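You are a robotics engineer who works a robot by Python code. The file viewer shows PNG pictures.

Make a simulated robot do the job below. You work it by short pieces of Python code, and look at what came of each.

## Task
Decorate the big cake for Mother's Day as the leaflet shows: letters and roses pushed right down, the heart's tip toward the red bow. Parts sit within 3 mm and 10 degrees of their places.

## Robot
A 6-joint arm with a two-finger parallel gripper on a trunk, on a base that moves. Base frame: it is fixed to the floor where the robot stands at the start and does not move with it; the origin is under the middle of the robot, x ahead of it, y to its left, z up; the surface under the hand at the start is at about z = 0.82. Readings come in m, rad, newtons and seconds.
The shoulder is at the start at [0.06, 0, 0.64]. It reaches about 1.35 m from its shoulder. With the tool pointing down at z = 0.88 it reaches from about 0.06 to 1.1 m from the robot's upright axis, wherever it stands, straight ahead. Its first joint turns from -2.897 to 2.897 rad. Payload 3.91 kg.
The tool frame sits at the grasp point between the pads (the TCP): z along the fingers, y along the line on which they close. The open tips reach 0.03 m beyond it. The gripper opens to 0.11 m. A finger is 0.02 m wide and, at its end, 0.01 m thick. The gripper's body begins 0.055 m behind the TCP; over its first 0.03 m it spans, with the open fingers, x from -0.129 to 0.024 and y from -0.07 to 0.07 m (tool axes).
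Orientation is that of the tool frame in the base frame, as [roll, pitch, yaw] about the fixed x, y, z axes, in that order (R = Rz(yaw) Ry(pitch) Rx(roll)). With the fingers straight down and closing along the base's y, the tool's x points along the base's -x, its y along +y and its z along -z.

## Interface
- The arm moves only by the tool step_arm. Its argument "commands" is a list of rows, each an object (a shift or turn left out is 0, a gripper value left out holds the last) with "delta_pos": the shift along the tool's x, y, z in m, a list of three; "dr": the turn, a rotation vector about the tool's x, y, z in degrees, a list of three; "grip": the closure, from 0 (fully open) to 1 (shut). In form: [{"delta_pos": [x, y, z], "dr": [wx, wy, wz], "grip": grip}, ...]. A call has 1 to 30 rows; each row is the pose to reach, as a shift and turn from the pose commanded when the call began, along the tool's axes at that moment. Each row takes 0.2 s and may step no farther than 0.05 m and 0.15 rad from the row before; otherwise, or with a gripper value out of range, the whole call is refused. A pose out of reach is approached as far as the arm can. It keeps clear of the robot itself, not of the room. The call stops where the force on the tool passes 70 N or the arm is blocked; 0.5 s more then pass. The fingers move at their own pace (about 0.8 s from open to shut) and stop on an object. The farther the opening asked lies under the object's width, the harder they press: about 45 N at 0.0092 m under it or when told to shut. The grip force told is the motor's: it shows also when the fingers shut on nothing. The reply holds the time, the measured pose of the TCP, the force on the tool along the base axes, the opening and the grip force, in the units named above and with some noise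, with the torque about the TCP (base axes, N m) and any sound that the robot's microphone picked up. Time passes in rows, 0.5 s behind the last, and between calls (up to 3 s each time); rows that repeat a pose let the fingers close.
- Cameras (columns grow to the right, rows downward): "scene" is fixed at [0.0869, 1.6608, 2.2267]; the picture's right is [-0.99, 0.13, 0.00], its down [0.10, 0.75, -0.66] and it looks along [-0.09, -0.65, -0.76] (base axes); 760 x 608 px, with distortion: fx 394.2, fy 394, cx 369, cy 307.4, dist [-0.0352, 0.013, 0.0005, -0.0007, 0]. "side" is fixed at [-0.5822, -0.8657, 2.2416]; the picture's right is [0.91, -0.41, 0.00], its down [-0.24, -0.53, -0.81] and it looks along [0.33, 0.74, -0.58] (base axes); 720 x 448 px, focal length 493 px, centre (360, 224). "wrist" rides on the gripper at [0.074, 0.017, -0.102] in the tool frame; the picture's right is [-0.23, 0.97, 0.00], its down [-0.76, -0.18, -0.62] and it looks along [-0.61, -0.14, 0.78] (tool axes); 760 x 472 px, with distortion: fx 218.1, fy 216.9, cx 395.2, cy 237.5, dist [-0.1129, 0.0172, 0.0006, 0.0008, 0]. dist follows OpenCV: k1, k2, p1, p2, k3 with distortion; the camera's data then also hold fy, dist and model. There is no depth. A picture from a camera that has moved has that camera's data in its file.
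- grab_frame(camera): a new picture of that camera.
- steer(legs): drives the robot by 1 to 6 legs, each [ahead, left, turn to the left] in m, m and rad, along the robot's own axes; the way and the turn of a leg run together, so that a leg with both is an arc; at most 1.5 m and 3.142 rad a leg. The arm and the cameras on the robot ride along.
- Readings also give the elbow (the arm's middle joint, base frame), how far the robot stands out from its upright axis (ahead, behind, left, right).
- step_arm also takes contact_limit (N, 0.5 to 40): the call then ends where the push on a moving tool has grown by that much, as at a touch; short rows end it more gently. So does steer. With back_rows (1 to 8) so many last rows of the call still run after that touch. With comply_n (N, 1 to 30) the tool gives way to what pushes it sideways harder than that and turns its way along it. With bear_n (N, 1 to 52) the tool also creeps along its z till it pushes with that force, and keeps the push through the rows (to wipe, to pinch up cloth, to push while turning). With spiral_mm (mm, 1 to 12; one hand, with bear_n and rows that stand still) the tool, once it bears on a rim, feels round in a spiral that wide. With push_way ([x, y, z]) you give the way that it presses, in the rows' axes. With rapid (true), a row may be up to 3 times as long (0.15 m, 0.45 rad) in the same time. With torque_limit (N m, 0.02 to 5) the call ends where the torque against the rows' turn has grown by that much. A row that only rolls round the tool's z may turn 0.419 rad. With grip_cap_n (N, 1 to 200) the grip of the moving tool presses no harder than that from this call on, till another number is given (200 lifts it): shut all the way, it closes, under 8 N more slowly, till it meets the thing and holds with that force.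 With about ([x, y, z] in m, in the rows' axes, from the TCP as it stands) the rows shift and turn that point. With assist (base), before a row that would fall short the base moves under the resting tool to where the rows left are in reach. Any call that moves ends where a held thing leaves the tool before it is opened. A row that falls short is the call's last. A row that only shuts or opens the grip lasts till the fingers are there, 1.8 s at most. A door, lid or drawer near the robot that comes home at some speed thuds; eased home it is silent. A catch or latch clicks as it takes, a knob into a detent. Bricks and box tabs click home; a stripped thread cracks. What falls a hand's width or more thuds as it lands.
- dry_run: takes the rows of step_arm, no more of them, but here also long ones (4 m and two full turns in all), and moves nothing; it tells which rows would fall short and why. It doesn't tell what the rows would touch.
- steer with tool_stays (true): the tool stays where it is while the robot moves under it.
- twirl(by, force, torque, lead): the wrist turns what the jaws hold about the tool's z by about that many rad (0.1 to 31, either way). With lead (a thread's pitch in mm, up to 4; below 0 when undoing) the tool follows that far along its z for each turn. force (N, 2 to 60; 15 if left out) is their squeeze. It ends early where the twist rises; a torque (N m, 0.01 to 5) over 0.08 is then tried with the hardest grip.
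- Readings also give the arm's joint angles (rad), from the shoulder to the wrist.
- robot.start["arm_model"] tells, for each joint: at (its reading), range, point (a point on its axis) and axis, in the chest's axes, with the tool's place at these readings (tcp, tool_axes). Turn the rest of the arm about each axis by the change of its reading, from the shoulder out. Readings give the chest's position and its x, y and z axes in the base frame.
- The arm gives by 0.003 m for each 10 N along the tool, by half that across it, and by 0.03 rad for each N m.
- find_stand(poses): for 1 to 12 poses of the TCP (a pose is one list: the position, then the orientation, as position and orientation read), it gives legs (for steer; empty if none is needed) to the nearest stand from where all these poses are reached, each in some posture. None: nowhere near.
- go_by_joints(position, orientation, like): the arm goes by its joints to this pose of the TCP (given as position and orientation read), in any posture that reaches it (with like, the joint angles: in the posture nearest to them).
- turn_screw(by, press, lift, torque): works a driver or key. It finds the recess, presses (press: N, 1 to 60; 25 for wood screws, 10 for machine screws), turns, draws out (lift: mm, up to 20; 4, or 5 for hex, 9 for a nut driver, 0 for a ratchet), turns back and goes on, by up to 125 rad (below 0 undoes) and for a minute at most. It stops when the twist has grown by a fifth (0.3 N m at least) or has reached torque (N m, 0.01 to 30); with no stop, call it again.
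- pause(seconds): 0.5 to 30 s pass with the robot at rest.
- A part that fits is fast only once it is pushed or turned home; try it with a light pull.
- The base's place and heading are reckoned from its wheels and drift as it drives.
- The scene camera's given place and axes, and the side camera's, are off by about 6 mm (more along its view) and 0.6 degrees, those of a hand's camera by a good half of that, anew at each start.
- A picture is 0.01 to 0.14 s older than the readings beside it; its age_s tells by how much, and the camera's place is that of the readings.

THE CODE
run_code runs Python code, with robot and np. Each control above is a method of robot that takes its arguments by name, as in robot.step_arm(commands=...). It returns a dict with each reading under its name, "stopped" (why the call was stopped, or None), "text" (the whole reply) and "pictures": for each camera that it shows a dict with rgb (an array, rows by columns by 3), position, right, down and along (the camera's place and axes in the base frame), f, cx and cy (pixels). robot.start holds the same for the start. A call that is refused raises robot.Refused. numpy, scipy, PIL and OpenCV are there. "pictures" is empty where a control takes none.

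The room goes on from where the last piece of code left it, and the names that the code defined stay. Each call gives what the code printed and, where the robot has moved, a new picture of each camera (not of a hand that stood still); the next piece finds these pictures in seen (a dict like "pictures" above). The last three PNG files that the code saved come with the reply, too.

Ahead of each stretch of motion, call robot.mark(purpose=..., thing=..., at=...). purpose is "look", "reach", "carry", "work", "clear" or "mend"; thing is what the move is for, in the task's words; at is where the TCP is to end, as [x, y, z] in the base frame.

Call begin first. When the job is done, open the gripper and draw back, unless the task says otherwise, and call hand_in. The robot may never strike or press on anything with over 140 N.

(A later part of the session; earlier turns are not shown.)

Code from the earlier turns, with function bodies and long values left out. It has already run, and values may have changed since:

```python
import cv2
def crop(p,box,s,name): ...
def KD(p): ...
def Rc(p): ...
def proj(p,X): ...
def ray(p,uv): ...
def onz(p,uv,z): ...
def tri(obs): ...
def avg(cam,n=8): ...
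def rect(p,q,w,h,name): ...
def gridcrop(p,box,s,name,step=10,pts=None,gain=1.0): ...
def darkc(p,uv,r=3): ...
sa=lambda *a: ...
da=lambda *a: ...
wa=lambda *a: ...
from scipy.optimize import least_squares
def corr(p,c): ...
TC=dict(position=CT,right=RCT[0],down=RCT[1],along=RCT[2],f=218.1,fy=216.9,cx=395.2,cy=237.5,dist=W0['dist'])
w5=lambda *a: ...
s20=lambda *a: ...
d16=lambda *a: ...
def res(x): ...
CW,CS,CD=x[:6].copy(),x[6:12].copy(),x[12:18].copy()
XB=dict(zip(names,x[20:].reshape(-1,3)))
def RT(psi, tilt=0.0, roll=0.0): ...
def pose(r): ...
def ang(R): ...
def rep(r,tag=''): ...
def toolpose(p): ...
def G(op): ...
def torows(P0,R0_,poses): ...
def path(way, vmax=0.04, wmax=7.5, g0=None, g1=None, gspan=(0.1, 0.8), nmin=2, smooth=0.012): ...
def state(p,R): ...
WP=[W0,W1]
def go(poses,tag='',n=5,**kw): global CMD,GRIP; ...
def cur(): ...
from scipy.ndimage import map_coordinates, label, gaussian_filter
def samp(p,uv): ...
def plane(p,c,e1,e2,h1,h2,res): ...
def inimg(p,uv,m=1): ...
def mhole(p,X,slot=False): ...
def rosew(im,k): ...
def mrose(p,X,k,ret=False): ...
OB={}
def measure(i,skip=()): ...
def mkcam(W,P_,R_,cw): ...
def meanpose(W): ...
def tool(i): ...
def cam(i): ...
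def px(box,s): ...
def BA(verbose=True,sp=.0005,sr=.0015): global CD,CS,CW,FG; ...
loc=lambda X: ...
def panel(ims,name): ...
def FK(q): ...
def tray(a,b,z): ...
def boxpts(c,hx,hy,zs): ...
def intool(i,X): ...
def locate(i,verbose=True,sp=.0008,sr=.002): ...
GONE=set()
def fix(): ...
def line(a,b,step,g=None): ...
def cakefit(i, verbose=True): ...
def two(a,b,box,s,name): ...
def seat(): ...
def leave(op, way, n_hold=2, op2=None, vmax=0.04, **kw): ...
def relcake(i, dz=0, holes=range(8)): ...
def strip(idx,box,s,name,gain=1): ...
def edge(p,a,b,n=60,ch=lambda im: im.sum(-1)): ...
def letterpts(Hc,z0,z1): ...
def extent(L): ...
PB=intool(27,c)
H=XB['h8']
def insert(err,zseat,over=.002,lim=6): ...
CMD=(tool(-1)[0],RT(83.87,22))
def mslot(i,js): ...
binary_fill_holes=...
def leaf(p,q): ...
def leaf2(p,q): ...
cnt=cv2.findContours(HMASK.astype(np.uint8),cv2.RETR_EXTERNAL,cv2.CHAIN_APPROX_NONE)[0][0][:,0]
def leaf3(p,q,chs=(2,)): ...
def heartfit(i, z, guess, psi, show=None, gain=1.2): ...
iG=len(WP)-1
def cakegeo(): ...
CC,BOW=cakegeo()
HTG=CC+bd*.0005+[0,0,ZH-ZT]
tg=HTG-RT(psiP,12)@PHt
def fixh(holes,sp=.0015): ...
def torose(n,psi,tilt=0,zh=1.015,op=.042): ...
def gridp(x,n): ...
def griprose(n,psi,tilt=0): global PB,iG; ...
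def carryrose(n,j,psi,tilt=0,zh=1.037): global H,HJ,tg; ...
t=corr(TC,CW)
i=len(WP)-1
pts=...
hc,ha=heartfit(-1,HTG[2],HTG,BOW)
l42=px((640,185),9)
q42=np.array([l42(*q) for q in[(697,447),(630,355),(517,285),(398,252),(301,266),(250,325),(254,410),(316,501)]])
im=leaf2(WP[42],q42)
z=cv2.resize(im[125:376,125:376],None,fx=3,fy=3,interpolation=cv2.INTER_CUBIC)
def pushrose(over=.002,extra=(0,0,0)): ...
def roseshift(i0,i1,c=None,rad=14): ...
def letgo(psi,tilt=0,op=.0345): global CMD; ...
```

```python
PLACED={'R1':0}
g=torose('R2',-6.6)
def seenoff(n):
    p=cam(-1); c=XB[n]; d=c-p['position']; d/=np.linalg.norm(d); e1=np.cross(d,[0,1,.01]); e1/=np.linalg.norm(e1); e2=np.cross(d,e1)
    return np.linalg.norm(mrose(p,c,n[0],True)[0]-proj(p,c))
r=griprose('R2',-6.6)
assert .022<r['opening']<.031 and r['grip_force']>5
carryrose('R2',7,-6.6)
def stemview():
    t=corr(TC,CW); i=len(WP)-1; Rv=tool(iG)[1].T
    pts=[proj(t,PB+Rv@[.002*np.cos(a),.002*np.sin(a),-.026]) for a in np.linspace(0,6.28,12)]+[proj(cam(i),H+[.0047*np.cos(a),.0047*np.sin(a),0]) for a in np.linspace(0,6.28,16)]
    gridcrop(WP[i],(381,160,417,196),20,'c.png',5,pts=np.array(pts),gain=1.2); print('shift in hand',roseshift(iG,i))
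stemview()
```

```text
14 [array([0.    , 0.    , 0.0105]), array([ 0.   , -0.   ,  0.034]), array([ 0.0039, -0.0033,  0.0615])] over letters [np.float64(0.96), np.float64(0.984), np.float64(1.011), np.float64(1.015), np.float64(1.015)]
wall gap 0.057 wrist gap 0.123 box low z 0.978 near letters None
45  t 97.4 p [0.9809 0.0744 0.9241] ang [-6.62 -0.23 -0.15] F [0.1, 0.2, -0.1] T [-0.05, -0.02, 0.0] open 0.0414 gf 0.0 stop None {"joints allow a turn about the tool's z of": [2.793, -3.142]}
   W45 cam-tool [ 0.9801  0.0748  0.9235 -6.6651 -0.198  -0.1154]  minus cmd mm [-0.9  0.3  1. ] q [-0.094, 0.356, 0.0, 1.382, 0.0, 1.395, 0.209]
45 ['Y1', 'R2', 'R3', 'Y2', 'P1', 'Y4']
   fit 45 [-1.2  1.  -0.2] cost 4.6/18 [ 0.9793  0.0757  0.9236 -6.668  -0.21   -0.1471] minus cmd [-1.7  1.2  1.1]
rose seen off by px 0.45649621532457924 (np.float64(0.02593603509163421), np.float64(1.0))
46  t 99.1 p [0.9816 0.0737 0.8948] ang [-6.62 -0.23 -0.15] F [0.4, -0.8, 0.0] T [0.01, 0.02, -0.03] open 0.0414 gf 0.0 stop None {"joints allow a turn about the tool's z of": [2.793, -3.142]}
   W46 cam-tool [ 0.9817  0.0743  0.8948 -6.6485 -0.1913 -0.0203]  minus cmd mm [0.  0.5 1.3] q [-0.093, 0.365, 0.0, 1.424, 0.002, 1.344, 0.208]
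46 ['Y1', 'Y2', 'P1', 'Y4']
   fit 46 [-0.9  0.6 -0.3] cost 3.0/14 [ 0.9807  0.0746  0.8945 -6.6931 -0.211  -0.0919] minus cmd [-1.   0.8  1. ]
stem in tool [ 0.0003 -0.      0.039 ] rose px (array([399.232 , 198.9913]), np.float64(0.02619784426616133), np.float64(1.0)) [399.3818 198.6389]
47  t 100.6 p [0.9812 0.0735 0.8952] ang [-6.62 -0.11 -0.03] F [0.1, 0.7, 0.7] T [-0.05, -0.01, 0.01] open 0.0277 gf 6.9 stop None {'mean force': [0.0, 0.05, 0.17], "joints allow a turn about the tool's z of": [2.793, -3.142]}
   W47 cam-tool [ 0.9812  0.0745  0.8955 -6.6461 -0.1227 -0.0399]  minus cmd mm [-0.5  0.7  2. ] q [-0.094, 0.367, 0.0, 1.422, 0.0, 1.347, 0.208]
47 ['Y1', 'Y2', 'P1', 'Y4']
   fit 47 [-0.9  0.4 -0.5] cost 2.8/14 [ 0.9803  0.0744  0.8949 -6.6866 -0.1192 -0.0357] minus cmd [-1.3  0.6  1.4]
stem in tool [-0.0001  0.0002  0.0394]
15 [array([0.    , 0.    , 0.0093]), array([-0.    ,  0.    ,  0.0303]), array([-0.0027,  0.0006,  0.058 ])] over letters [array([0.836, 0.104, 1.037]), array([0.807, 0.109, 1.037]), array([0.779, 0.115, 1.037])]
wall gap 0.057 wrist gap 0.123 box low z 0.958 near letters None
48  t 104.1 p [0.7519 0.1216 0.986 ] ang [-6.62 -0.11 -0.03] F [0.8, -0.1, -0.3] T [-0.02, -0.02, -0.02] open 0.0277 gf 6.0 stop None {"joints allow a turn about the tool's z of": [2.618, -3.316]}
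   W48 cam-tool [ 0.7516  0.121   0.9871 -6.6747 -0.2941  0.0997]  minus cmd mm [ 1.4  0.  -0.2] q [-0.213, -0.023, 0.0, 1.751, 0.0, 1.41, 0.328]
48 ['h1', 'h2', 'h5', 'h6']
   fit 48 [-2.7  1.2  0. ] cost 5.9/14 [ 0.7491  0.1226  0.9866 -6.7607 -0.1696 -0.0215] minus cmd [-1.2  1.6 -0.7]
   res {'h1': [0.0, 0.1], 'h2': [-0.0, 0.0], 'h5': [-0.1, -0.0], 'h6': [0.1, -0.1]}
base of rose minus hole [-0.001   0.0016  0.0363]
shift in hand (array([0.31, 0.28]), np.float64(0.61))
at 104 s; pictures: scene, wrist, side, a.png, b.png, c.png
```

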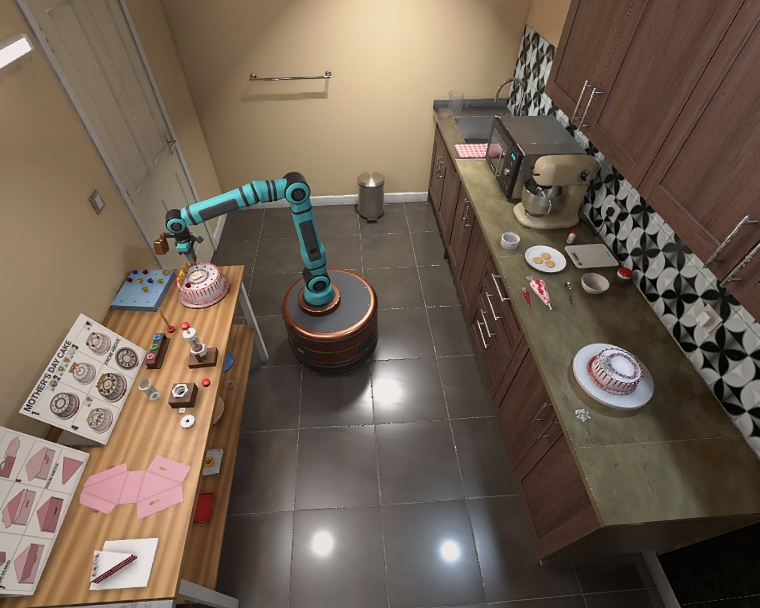

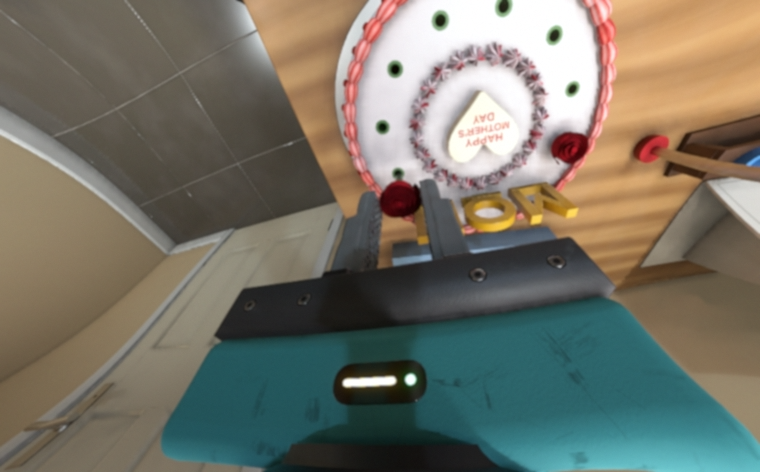

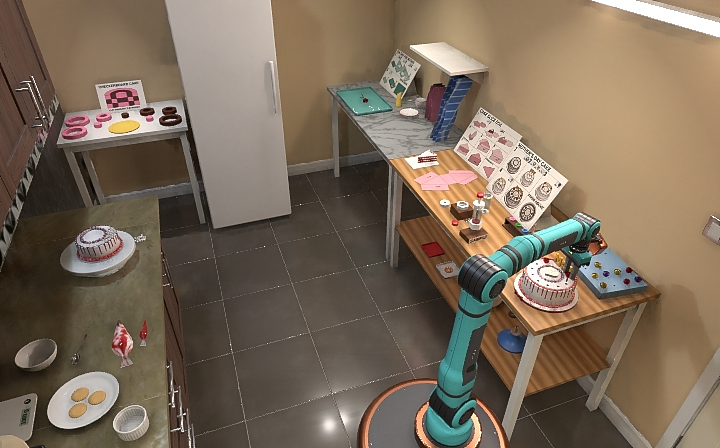

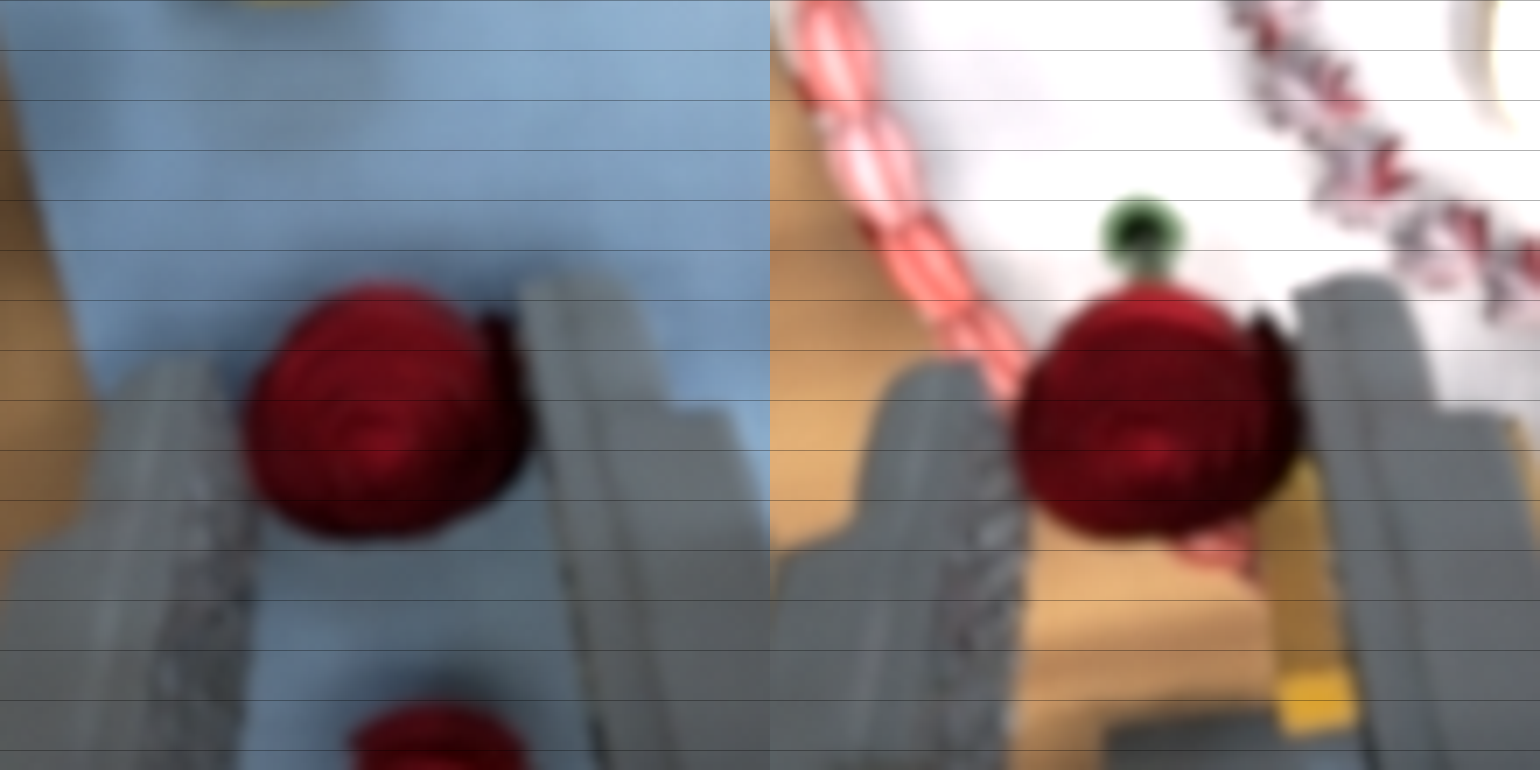

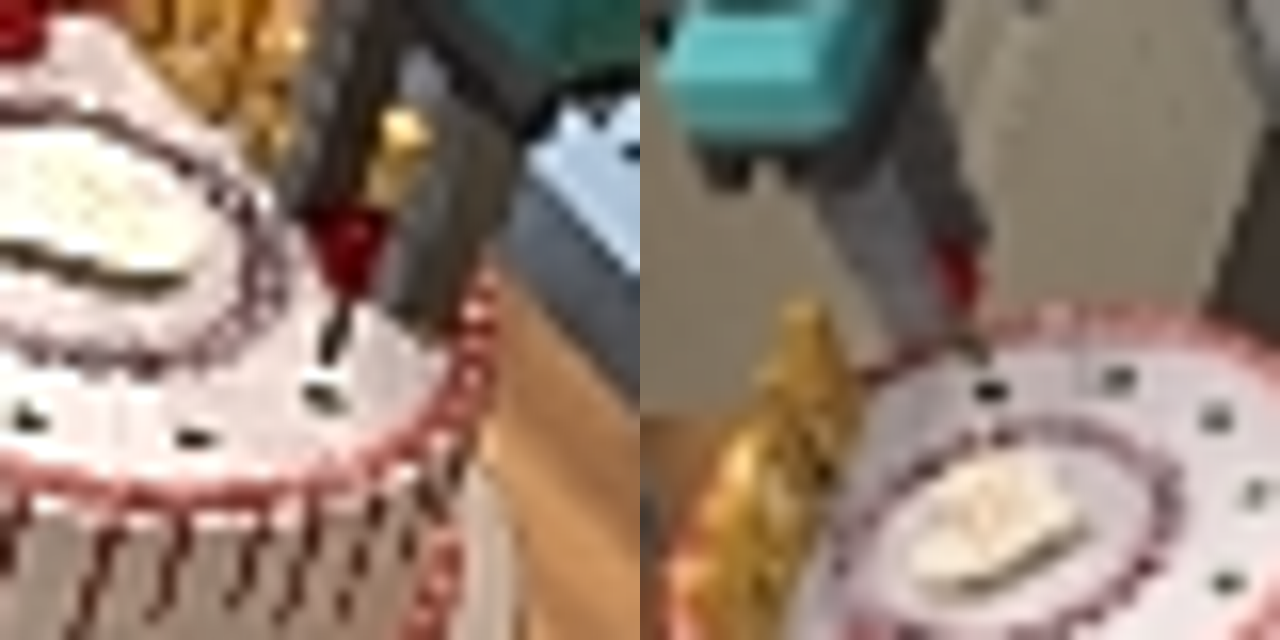

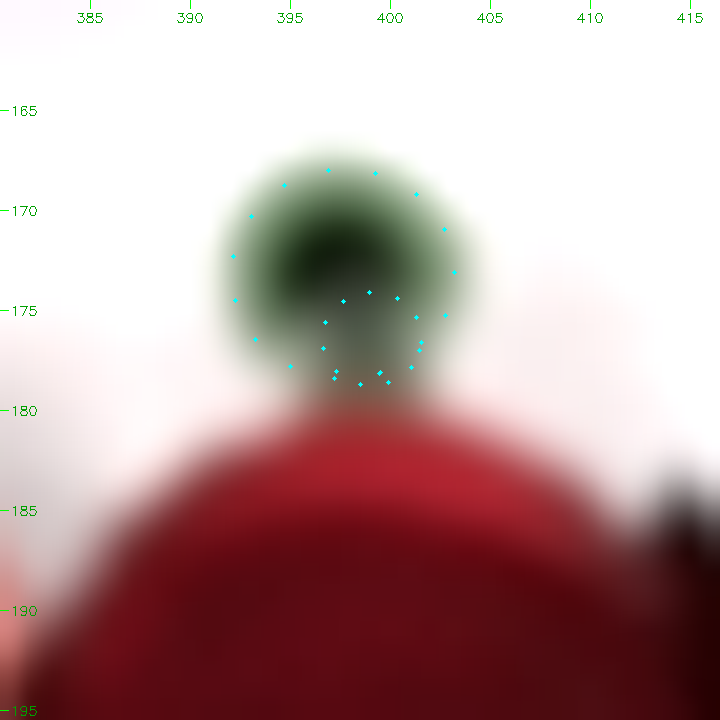

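```python
def oncake(i,n,j,show=None):
    p=cam(i); Hh=XB['h%d'%j]; c=Hh+[0,0,.011]
    for it in range(4):
        d=c-p['position']; d/=np.linalg.norm(d); e1=np.cross(d,[0,0,1]); e1/=np.linalg.norm(e1); e2=np.cross(d,e1)
        im,XX,uv=plane(p,c,e1,e2,.018,.018,.0003); rr=np.linalg.norm(XX-c,axis=-1)
        if not inimg(p,uv[rr<.014]): return None
        if n[0]=='R': wt=(im[...,1]<55)&(im[...,0]>im[...,1]*1.5)
        else: wt=(im[...,2]<.66*im[...,1])&(im[...,1]>.68*im[...,0])
        wt=binary_fill_holes(wt&(rr<.0155))
        if wt.sum()<500: return None
        c=XX[wt].mean(0)
    d=c-p['position']; d/=np.linalg.norm(d); t_=(Hh[:2]-p['position'][:2])@d[:2]/(d[:2]@d[:2]); X=p['position']+t_*d
    print('  %s in hole %d, frame %d: bloom middle %.1f mm above the top (tray: 11), side %.1f, dia %.1f, view %d deg'%(n,j,i%len(WP),(X[2]-Hh[2])*1e3,np.linalg.norm(X[:2]-Hh[:2])*1e3,2*np.sqrt(wt.sum()*.09/np.pi),np.degrees(np.arcsin(-d[2]))))
    return proj(p,c)
oncake(-1,'R1',0)
r=pushrose()
```

```text
R1 in hole 0, frame 48: bloom middle 12.6 mm above the top (tray: 11), side 0.3, dia 23.6, view 49 deg
49  t 106.4 p [0.7511 0.1187 0.9501] ang [-6.62 -0.11 -0.15] F [1.6, 1.1, 0.7] T [-0.01, -0.05, -0.01] open 0.0277 gf 6.7 stop None {"joints allow a turn about the tool's z of": [2.618, -3.316]}
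   W49 cam-tool [ 0.7519  0.1193  0.9502 -6.649  -0.1987 -0.0351]  minus cmd mm [ 0.6 -0.2  1.9] q [-0.208, -0.017, 0.0, 1.81, 0.0, 1.342, 0.323]
49 ['h1', 'h5', 'h6']
   fit 49 [-1.8  1.4  0.2] cost 1.2/12 [ 0.7497  0.1204  0.9503 -6.73   -0.1512 -0.1024] minus cmd [-1.5  1.   2. ]
base of rose minus hole [-0.0004 -0.0005 -0.    ]  TCP minus seat mm -0.2
at 107 s; pictures: scene, wrist, side, a.png
```

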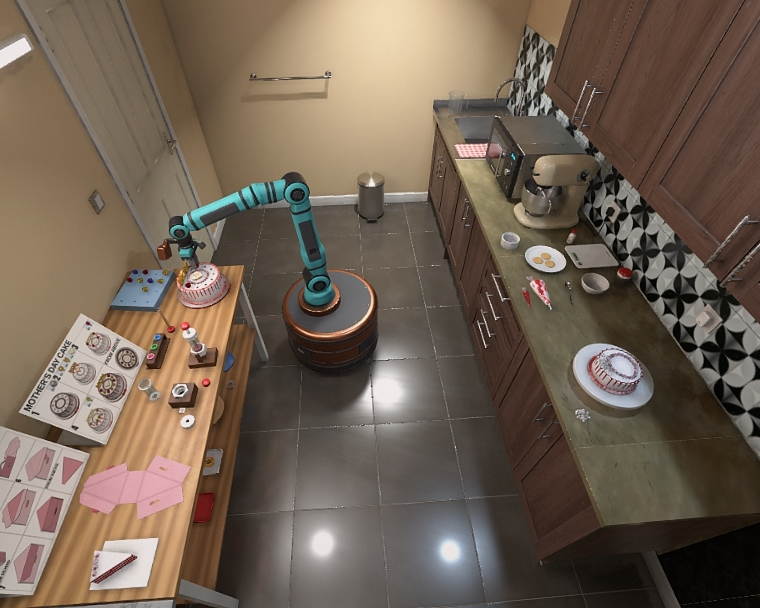

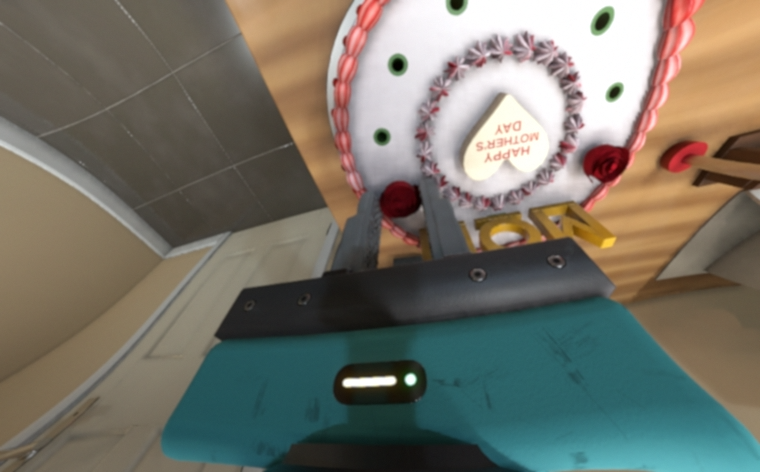

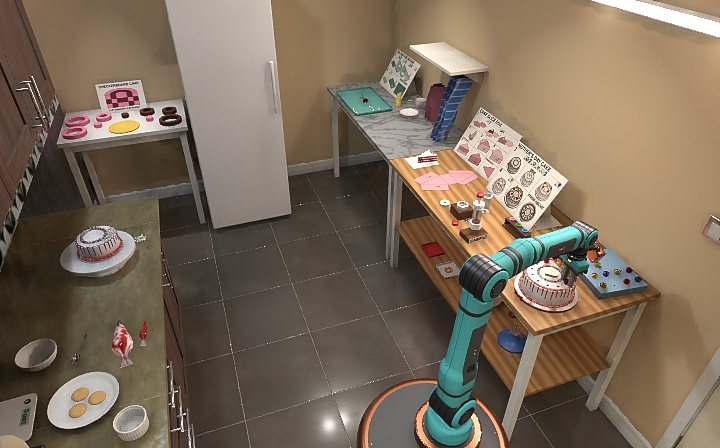

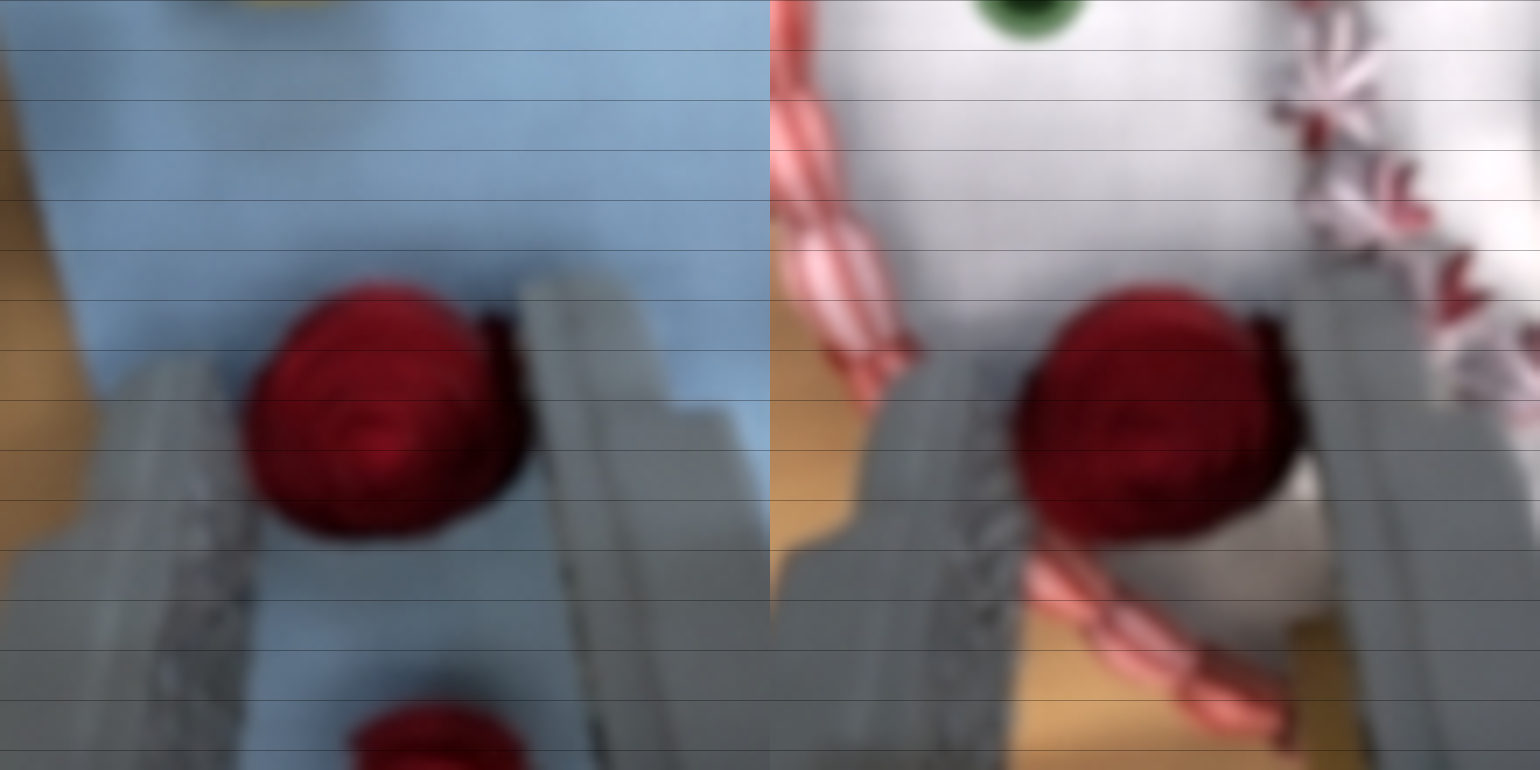

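```python
def last(dz=.0015):
    s=cur(); r=go(line(s,s-[0,0,dz,0,0,0],.002),contact_limit=5)
    i=len(WP)-1; measure(i,GONE)
    for k in [k for k in OB if k[0]==i and k[1][0]!='h']: OB.pop(k)
    locate(i,sp=.002); print('base of rose minus hole',tool(-1)[0]+tool(-1)[1]@PB-H,' TCP minus seat mm %.1f'%((meanpose(WP[i])[0][2]-tg[2])*1e3),roseshift(i-1,i)); return r
r=last(); oncake(-1,'R1',0)
letgo(-6.6); oncake(-1,'R1',0); oncake(-1,'R2',7); PLACED['R2']=7
```

```text
50  t 107.8 p [0.7509 0.1194 0.949 ] ang [-6.62 -0.11 -0.03] F [0.7, 0.0, 0.1] T [0.05, 0.02, -0.02] open 0.0277 gf 7.0 stop stopped in row 1: the force on the tool changed by as much as was asked; the commanded pose now lies on the row's line, as far along as the tool got {"joints allow a turn about the tool's z of": [2.618, -3.316], 'stopped in row 1': "the force on the tool changed by as much as was asked; the commanded pose now lies on the row's line, as far along as the tool got"}
clock: 107.8
position: [0.7509, 0.1194, 0.949]
orientation: [3.141, 0.002, 3.026]
force: [0.7, 0.0, 0.1]
torque: [0.05, 0.02, -0.02]
opening: 0.0277
grip_force: 7.0
joint angles: [-0.209, -0.016, 0.0, 1.812, 0.0, 1.342, 0.325]
elbow: [0.2161, 0.0062, 1.2352]
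joints allow a turn about the tool's z of: [2.618, -3.316]
robot x, y, heading: [0.1204, -0.0022, -0.005]
stands out: [0.769, 0.305, 0.305, 0.305]
chest position: [0.1816, -0.0002, 0.639]
chest axes: [[1.0, -0.0011, -0.0029], [0.0011, 1.0, -0.0004], [0.0029, 0.0004, 1.0]]
stopped in row 1: the force on the tool changed by as much as was asked; the commanded pose now lies on the row's line, as far along as the tool got
   W50 cam-tool [ 0.7515  0.1205  0.9485 -6.6193 -0.1531  0.0487]  minus cmd mm [0.2 1.1 1.7] q [-0.209, -0.016, 0.0, 1.812, 0.0, 1.342, 0.325]
50 ['h1', 'h5', 'h6']
   fit 50 [-1.4  0.8  0.8] cost 1.1/12 [ 0.7498  0.1207  0.9496 -6.7052 -0.1275 -0.0056] minus cmd [-1.7  0.2  1. ]
base of rose minus hole [-0.0004 -0.0003 -0.0008]  TCP minus seat mm -1.6 (array([0.05, 0.4 ]), np.float64(0.94))
  R1 in hole 0, frame 50: bloom middle 11.5 mm above the top (tray: 11), side 0.5, dia 23.8, view 42 deg
51  t 108.1 p [0.7515 0.1203 0.9499] ang [-6.62 -0.11 -0.03] F [0.0, -0.2, -0.7] T [0.0, 0.03, -0.03] open 0.0347 gf 0.0 stop None {'mean force': [-0.17, -0.02, 0.29], "joints allow a turn about the tool's z of": [2.618, -3.316]}
   W51 cam-tool [ 0.7519  0.12    0.9497 -6.6103 -0.0617  0.0443]  minus cmd mm [0.7 0.1 0.9] q [-0.208, -0.017, 0.0, 1.812, 0.0, 1.344, 0.323]
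51 ['h1', 'h5', 'h6']
   fit 51 [-2.1  0.1  0.1] cost 1.2/12 [ 0.7496  0.1203  0.9499 -6.7031 -0.083  -0.0149] minus cmd [-1.7  0.3  1.1]
tool moved [ 0.16 -0.49 -0.33] rose px shift (array([ 0.56, -0.12]), np.float64(0.88))
  R1 in hole 0, frame 51: bloom middle 11.5 mm above the top (tray: 11), side 0.5, dia 23.8, view 42 deg
  R2 in hole 7, frame 51: bloom middle 13.2 mm above the top (tray: 11), side 1.0, dia 26.7, view 60 deg
at 108 s; pictures: scene, wrist, side
```

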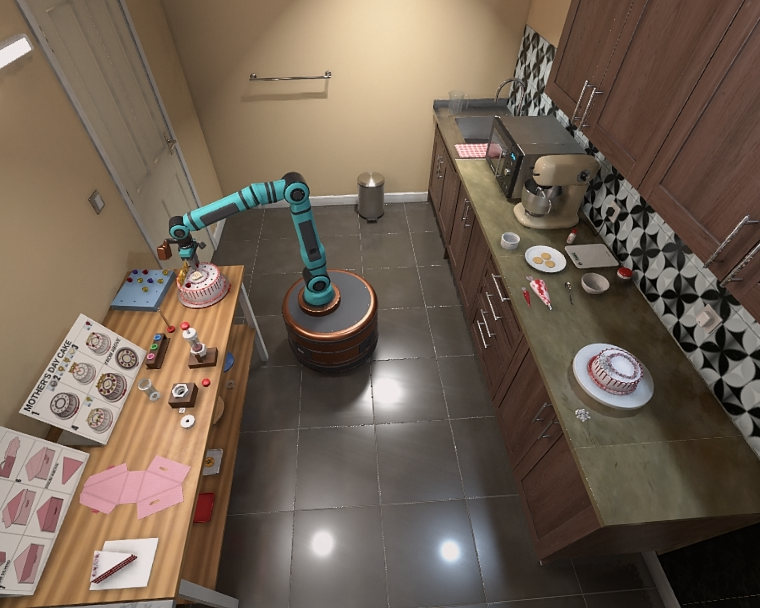

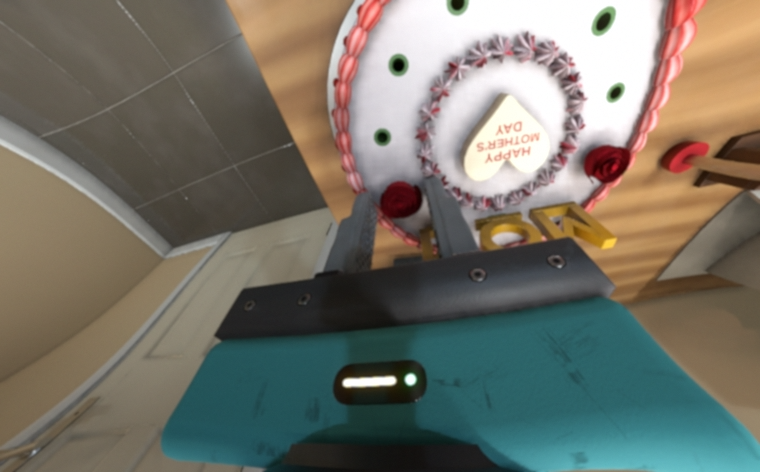

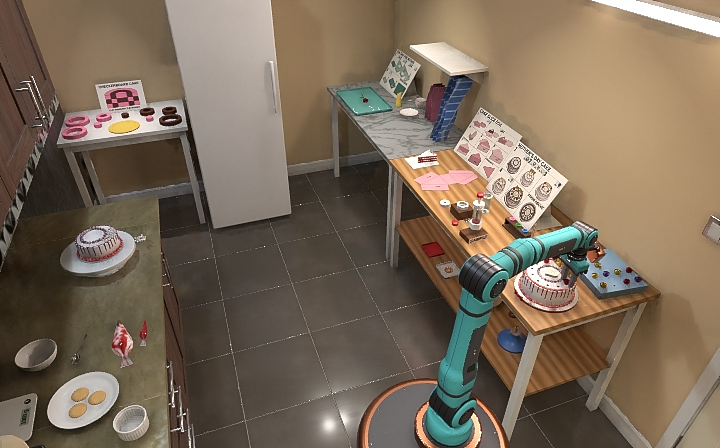

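```python
_extent=extent
def extent(L):
    _extent(L)
    pts=np.array([[.102,.03,-.12],[.102,0,-.12],[-.129,.045,-.055],[-.129,-.045,-.055],[-.129,.045,-.15],[-.129,-.045,-.15],[.03,.085,-.1],[.03,-.085,-.1],[-.03,.085,-.1],[-.03,-.085,-.1]])
    A=np.array([l[0]+pts@l[1].T for l in L]); assert (1.164+.073*A[...,1]-A[...,0]).min()>.02
def targethole(i,Hh):
    # centre of the target hole from the part of its rim that stem and bloom leave free
    p=cam(i); c=Hh.copy(); d=p['position']-c; a0=np.arctan2(d[1],d[0])
    for it in range(3):
        pts=[]
        for a in a0+np.radians(np.linspace(-105,105,22)):
            r_=np.arange(.003,.0085,.0001); X=c+np.c_[r_*np.cos(a),r_*np.sin(a),0*r_]; v=samp(p,proj(p,X))[:,0]
            k=np.argmax(v>.68*v[-5:].mean()); pts.append(X[k,:2])
        pts=np.array(pts); x=least_squares(lambda x:np.r_[np.linalg.norm(pts-x[:2],axis=1)-x[2],2*(x[2]-.0047)],np.r_[c[:2],.0047]).x; c[:2]=x[:2]
    print('   target hole seen off by mm',np.round((c-Hh)[:2]*1e3,1),'radius %.1f'%(x[2]*1e3)); return c
targethole(42,XB['h0']); targethole(48,XB['h7']); targethole(48,XB['h6']); targethole(42,XB['h1'])
g=torose('R3',62)
r=griprose('R3',62)
assert .022<r['opening']<.031 and r['grip_force']>5
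carryrose('R3',2,62); stemview(); Hs_=targethole(-1,H)
for n,j in PLACED.items(): oncake(-1,n,j)
```

```text
target hole seen off by mm [-0.4  0. ] radius 4.8
   target hole seen off by mm [-0.2  0.1] radius 4.8
   target hole seen off by mm [-0.1  0.1] radius 4.9
   target hole seen off by mm [-0.1  0.1] radius 4.9
15 [array([ 0.    , -0.    ,  0.0106]), array([ 0.    , -0.    ,  0.0346]), array([ 0.004 , -0.0008,  0.0626])] over letters [np.float64(1.015), np.float64(1.015), np.float64(1.015)]
wall gap 0.043 wrist gap 0.071 box low z 0.977 near letters None
52  t 111.6 p [1.034  0.0625 0.923 ] ang [61.97  0.11 -0.21] F [-0.2, -0.1, -0.1] T [0.01, 0.03, -0.01] open 0.041 gf 0.0 stop None {"joints allow a turn about the tool's z of": [4.014, -1.92]}
   W52 cam-tool [ 1.0327  0.0618  0.9238 61.9768  0.0751 -0.0854]  minus cmd mm [ 0.1 -2.2  1.3] q [-0.075, 0.452, 0.0, 1.239, 0.0, 1.447, -1.009]
52 ['Y1', 'R3', 'Y2']
   fit 52 [-1.4  0.2 -0.5] cost 3.9/12 [ 1.0319  0.0623  0.9229 61.9696  0.0863 -0.1807] minus cmd [-0.6 -1.7  0.4]
rose seen off by px 0.9302259588116385 (np.float64(0.025085571801135145), np.float64(1.0))
53  t 113.3 p [1.0335 0.0633 0.8929] ang [61.86  0.17 -0.09] F [0.7, 0.3, -0.2] T [0.0, 0.03, 0.02] open 0.041 gf 0.0 stop None {"joints allow a turn about the tool's z of": [4.014, -1.92]}
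   W53 cam-tool [ 1.0331  0.0633  0.8941 61.898   0.1714 -0.1288]  minus cmd mm [-0.2 -1.7  0.6] q [-0.077, 0.457, 0.0, 1.283, 0.0, 1.398, -1.005]
53 []
no features
stem in tool [-0.0004  0.0006  0.038 ] rose px (array([399.8287, 198.2233]), np.float64(0.025731003930322748), np.float64(0.9258130081300813)) [400.9407 199.1161]
54  t 114.5 p [1.0335 0.0634 0.8929] ang [61.86  0.06  0.09] F [-0.2, 0.4, 0.3] T [0.01, 0.02, 0.03] open 0.0279 gf 8.7 stop None {'mean force': [-0.13, 0.21, 0.12], "joints allow a turn about the tool's z of": [4.014, -1.92]}
   W54 cam-tool [ 1.0334  0.0635  0.8946 61.8525  0.152   0.1129]  minus cmd mm [ 0.  -1.5  1.1] q [-0.077, 0.457, 0.0, 1.285, -0.002, 1.396, -1.004]
54 []
no features
stem in tool [-0.0001  0.0008  0.0383]
20 [array([-0.    , -0.    ,  0.0093]), array([-0.    ,  0.    ,  0.0303]), array([-0.0027,  0.0014,  0.0574])] over letters [array([0.818, 0.181, 1.037]), array([0.792, 0.195, 1.037])]
wall gap 0.042 wrist gap 0.070 box low z 0.958 near letters None
55  t 119.9 p [0.6915 0.2489 0.9877] ang [61.86  0.06  0.09] F [-0.7, 0.2, -0.1] T [0.02, 0.01, -0.02] open 0.0279 gf 8.7 stop None {"joints allow a turn about the tool's z of": [3.491, -2.269]}
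   W55 cam-tool [ 0.6913  0.2497  0.9879 61.8481  0.1596  0.2049]  minus cmd mm [0.5 0.4 1.7] q [-0.457, -0.047, 0.0, 1.775, -0.003, 1.412, -0.623]
55 ['h3', 'h4', 'h5', 'h6', 'Y1', 'Y2', 'Y4']
   fit 55 [-1.4 -0.5 -0.3] cost 7.3/20 [ 0.69    0.2488  0.9875 61.906  -0.0276  0.2979] minus cmd [-0.8 -0.5  1.3]
   res {'h3': [-0.2, 0.1], 'h4': [0.0, -0.0], 'h5': [-0.0, -0.0], 'h6': [0.2, -0.1], 'Y1': [-0.1, 0.8], 'Y2': [0.1, 0.5], 'Y4': [-0.0, 0.1]}
base of rose minus hole [-0.0006 -0.0006  0.0383]
shift in hand (array([-3.31,  4.62]), np.float64(0.47))
   target hole seen off by mm [-0.1 -0.2] radius 4.7
  R1 in hole 0, frame 55: bloom middle 14.3 mm above the top (tray: 11), side 6.0, dia 15.6, view 50 deg
  R2 in hole 7, frame 55: bloom middle 12.4 mm above the top (tray: 11), side 0.5, dia 25.4, view 51 deg
at 120 s; pictures: scene, wrist, side, a.png, b.png, c.png
```

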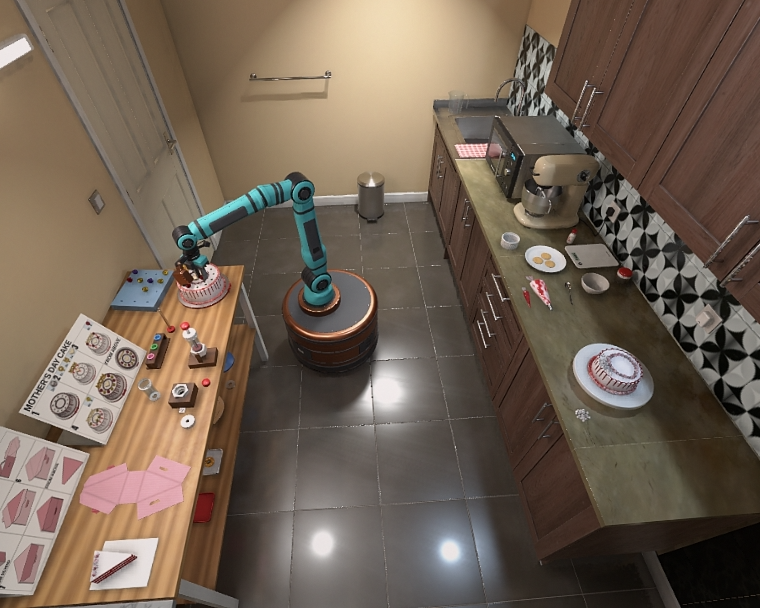

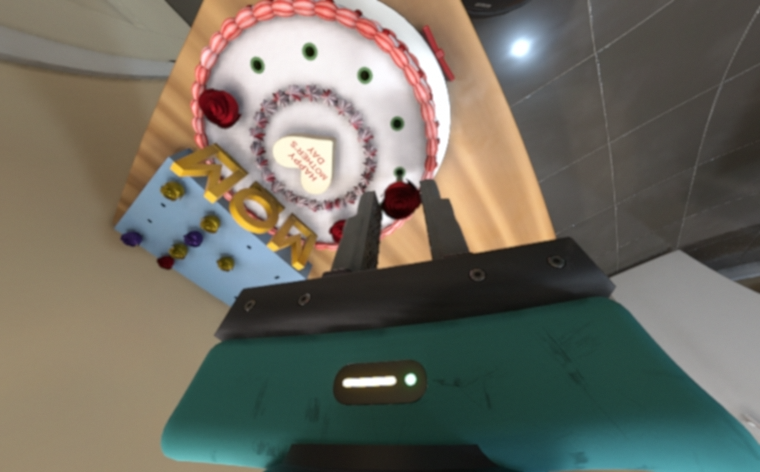

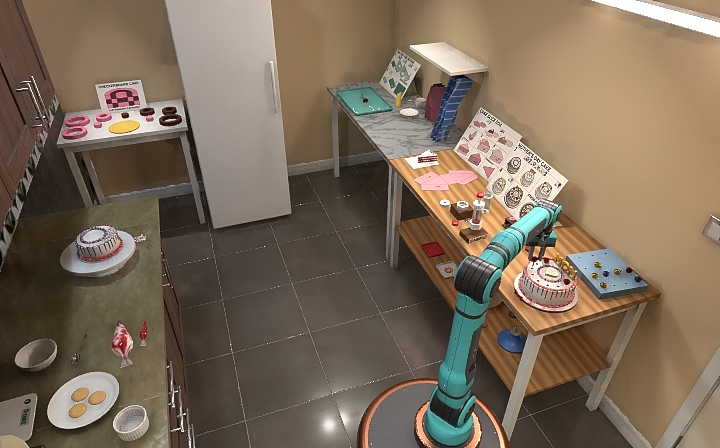

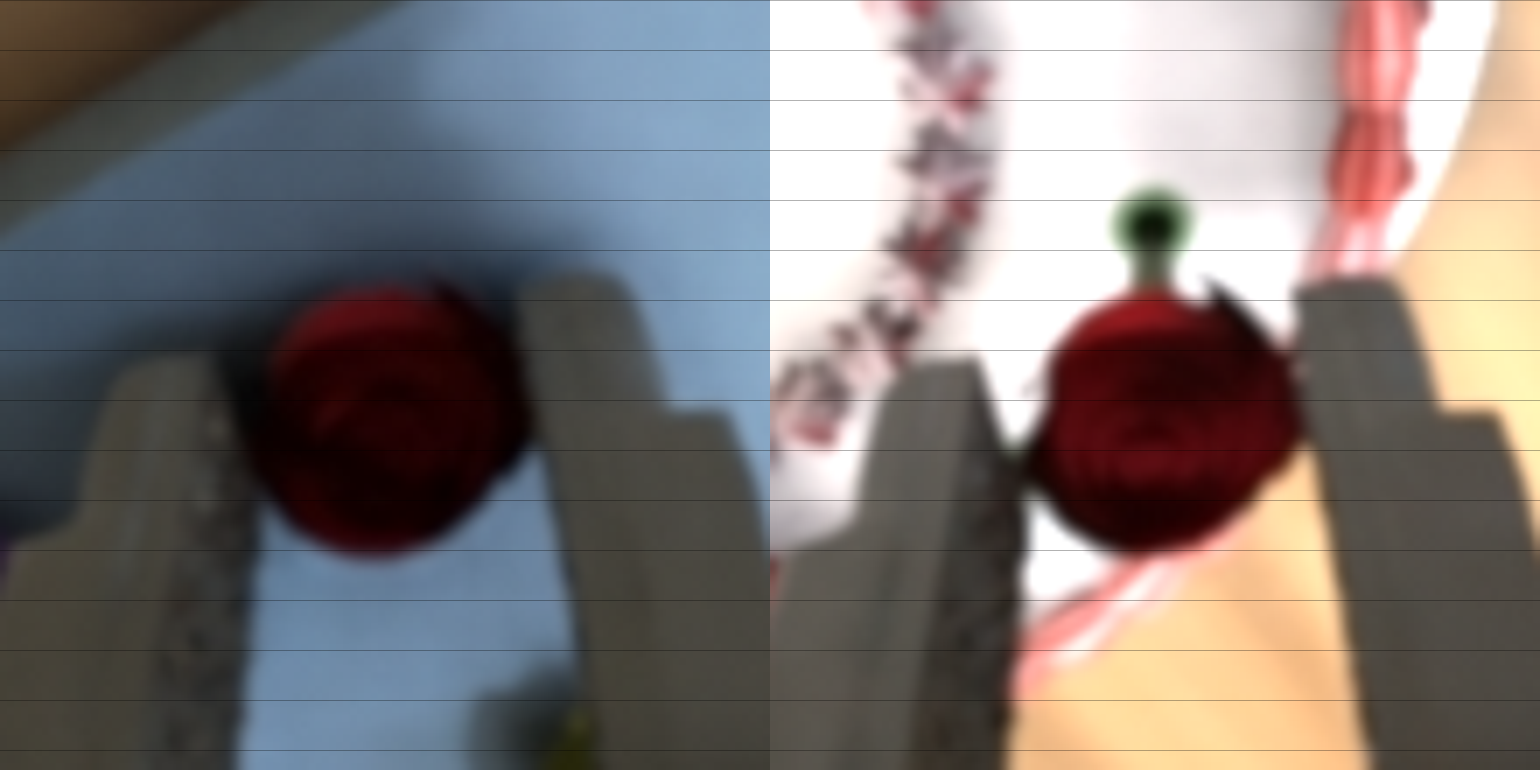

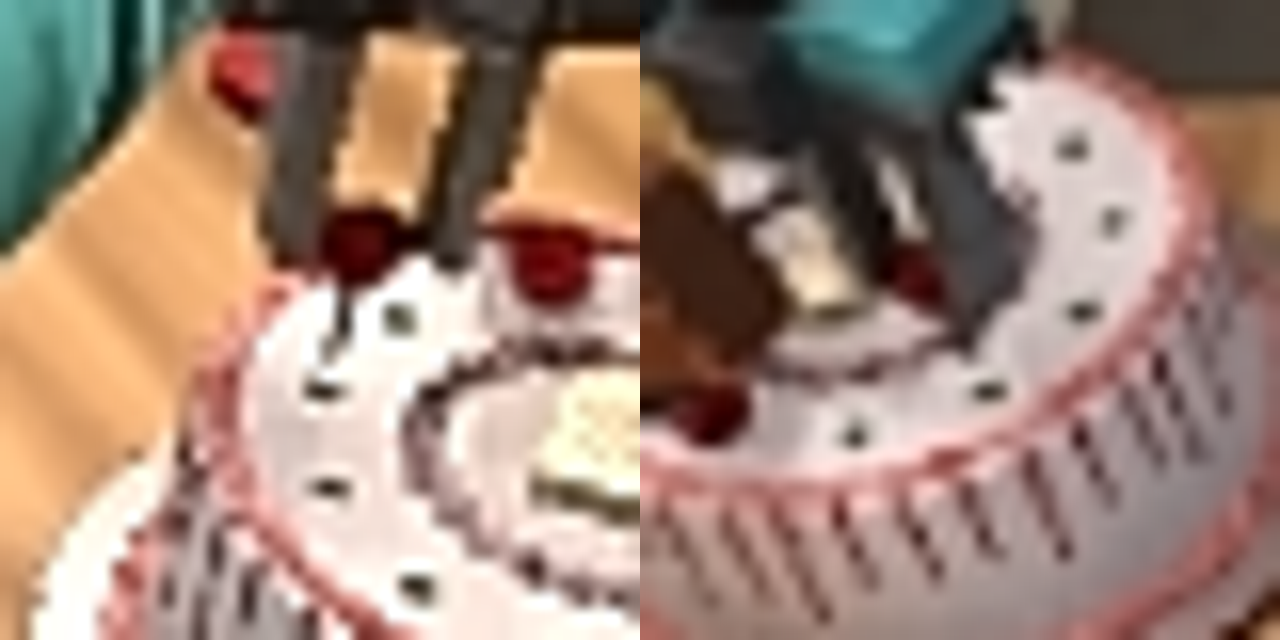

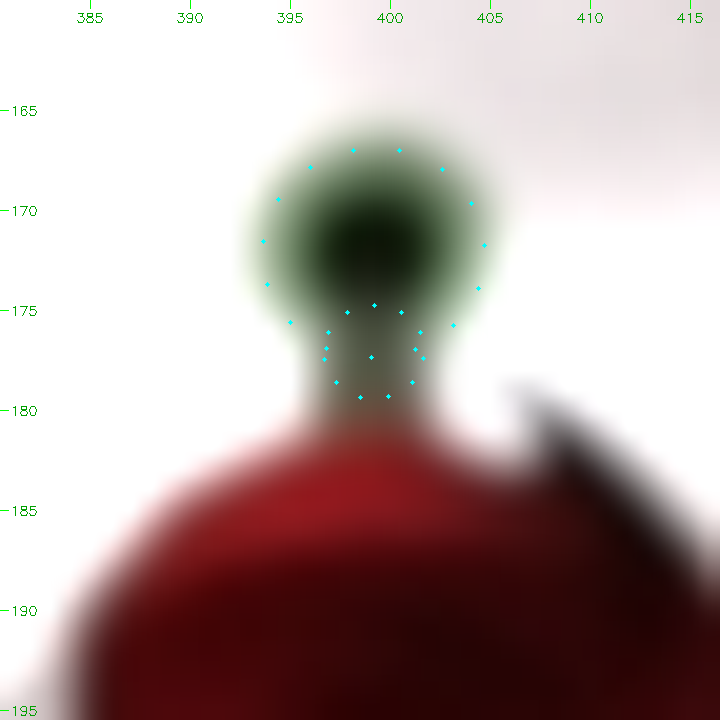

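```python
def push2():
    zo=tool(-1)[0][2]-CMD[0][2]
    return pushrose(over=.0028+max(zo,0),extra=H-Hs_)
r=push2()
```

```text
56  t 122.7 p [0.6928 0.2496 0.9476] ang [61.86  0.06  0.09] F [-0.9, 0.6, 6.0] T [-0.04, 0.02, 0.07] open 0.0279 gf 8.7 stop None {"joints allow a turn about the tool's z of": [3.491, -2.269]}
   W56 cam-tool [ 0.6918  0.2487  0.9469 61.9188  0.1856  0.0655]  minus cmd mm [ 0.4 -1.   1.8] q [-0.457, -0.038, 0.0, 1.838, -0.002, 1.34, -0.625]
56 ['h3', 'h4', 'h5', 'h6', 'Y4']
   fit 56 [-1.7 -0.5  1.8] cost 1.0/14 [ 0.6906  0.2487  0.9491 61.8961  0.1271  0.0558] minus cmd [-0.8 -1.1  4. ]
base of rose minus hole [-0.0002 -0.0007 -0.0001]  TCP minus seat mm -1.9
at 123 s; pictures: scene, wrist, side, a.png
```

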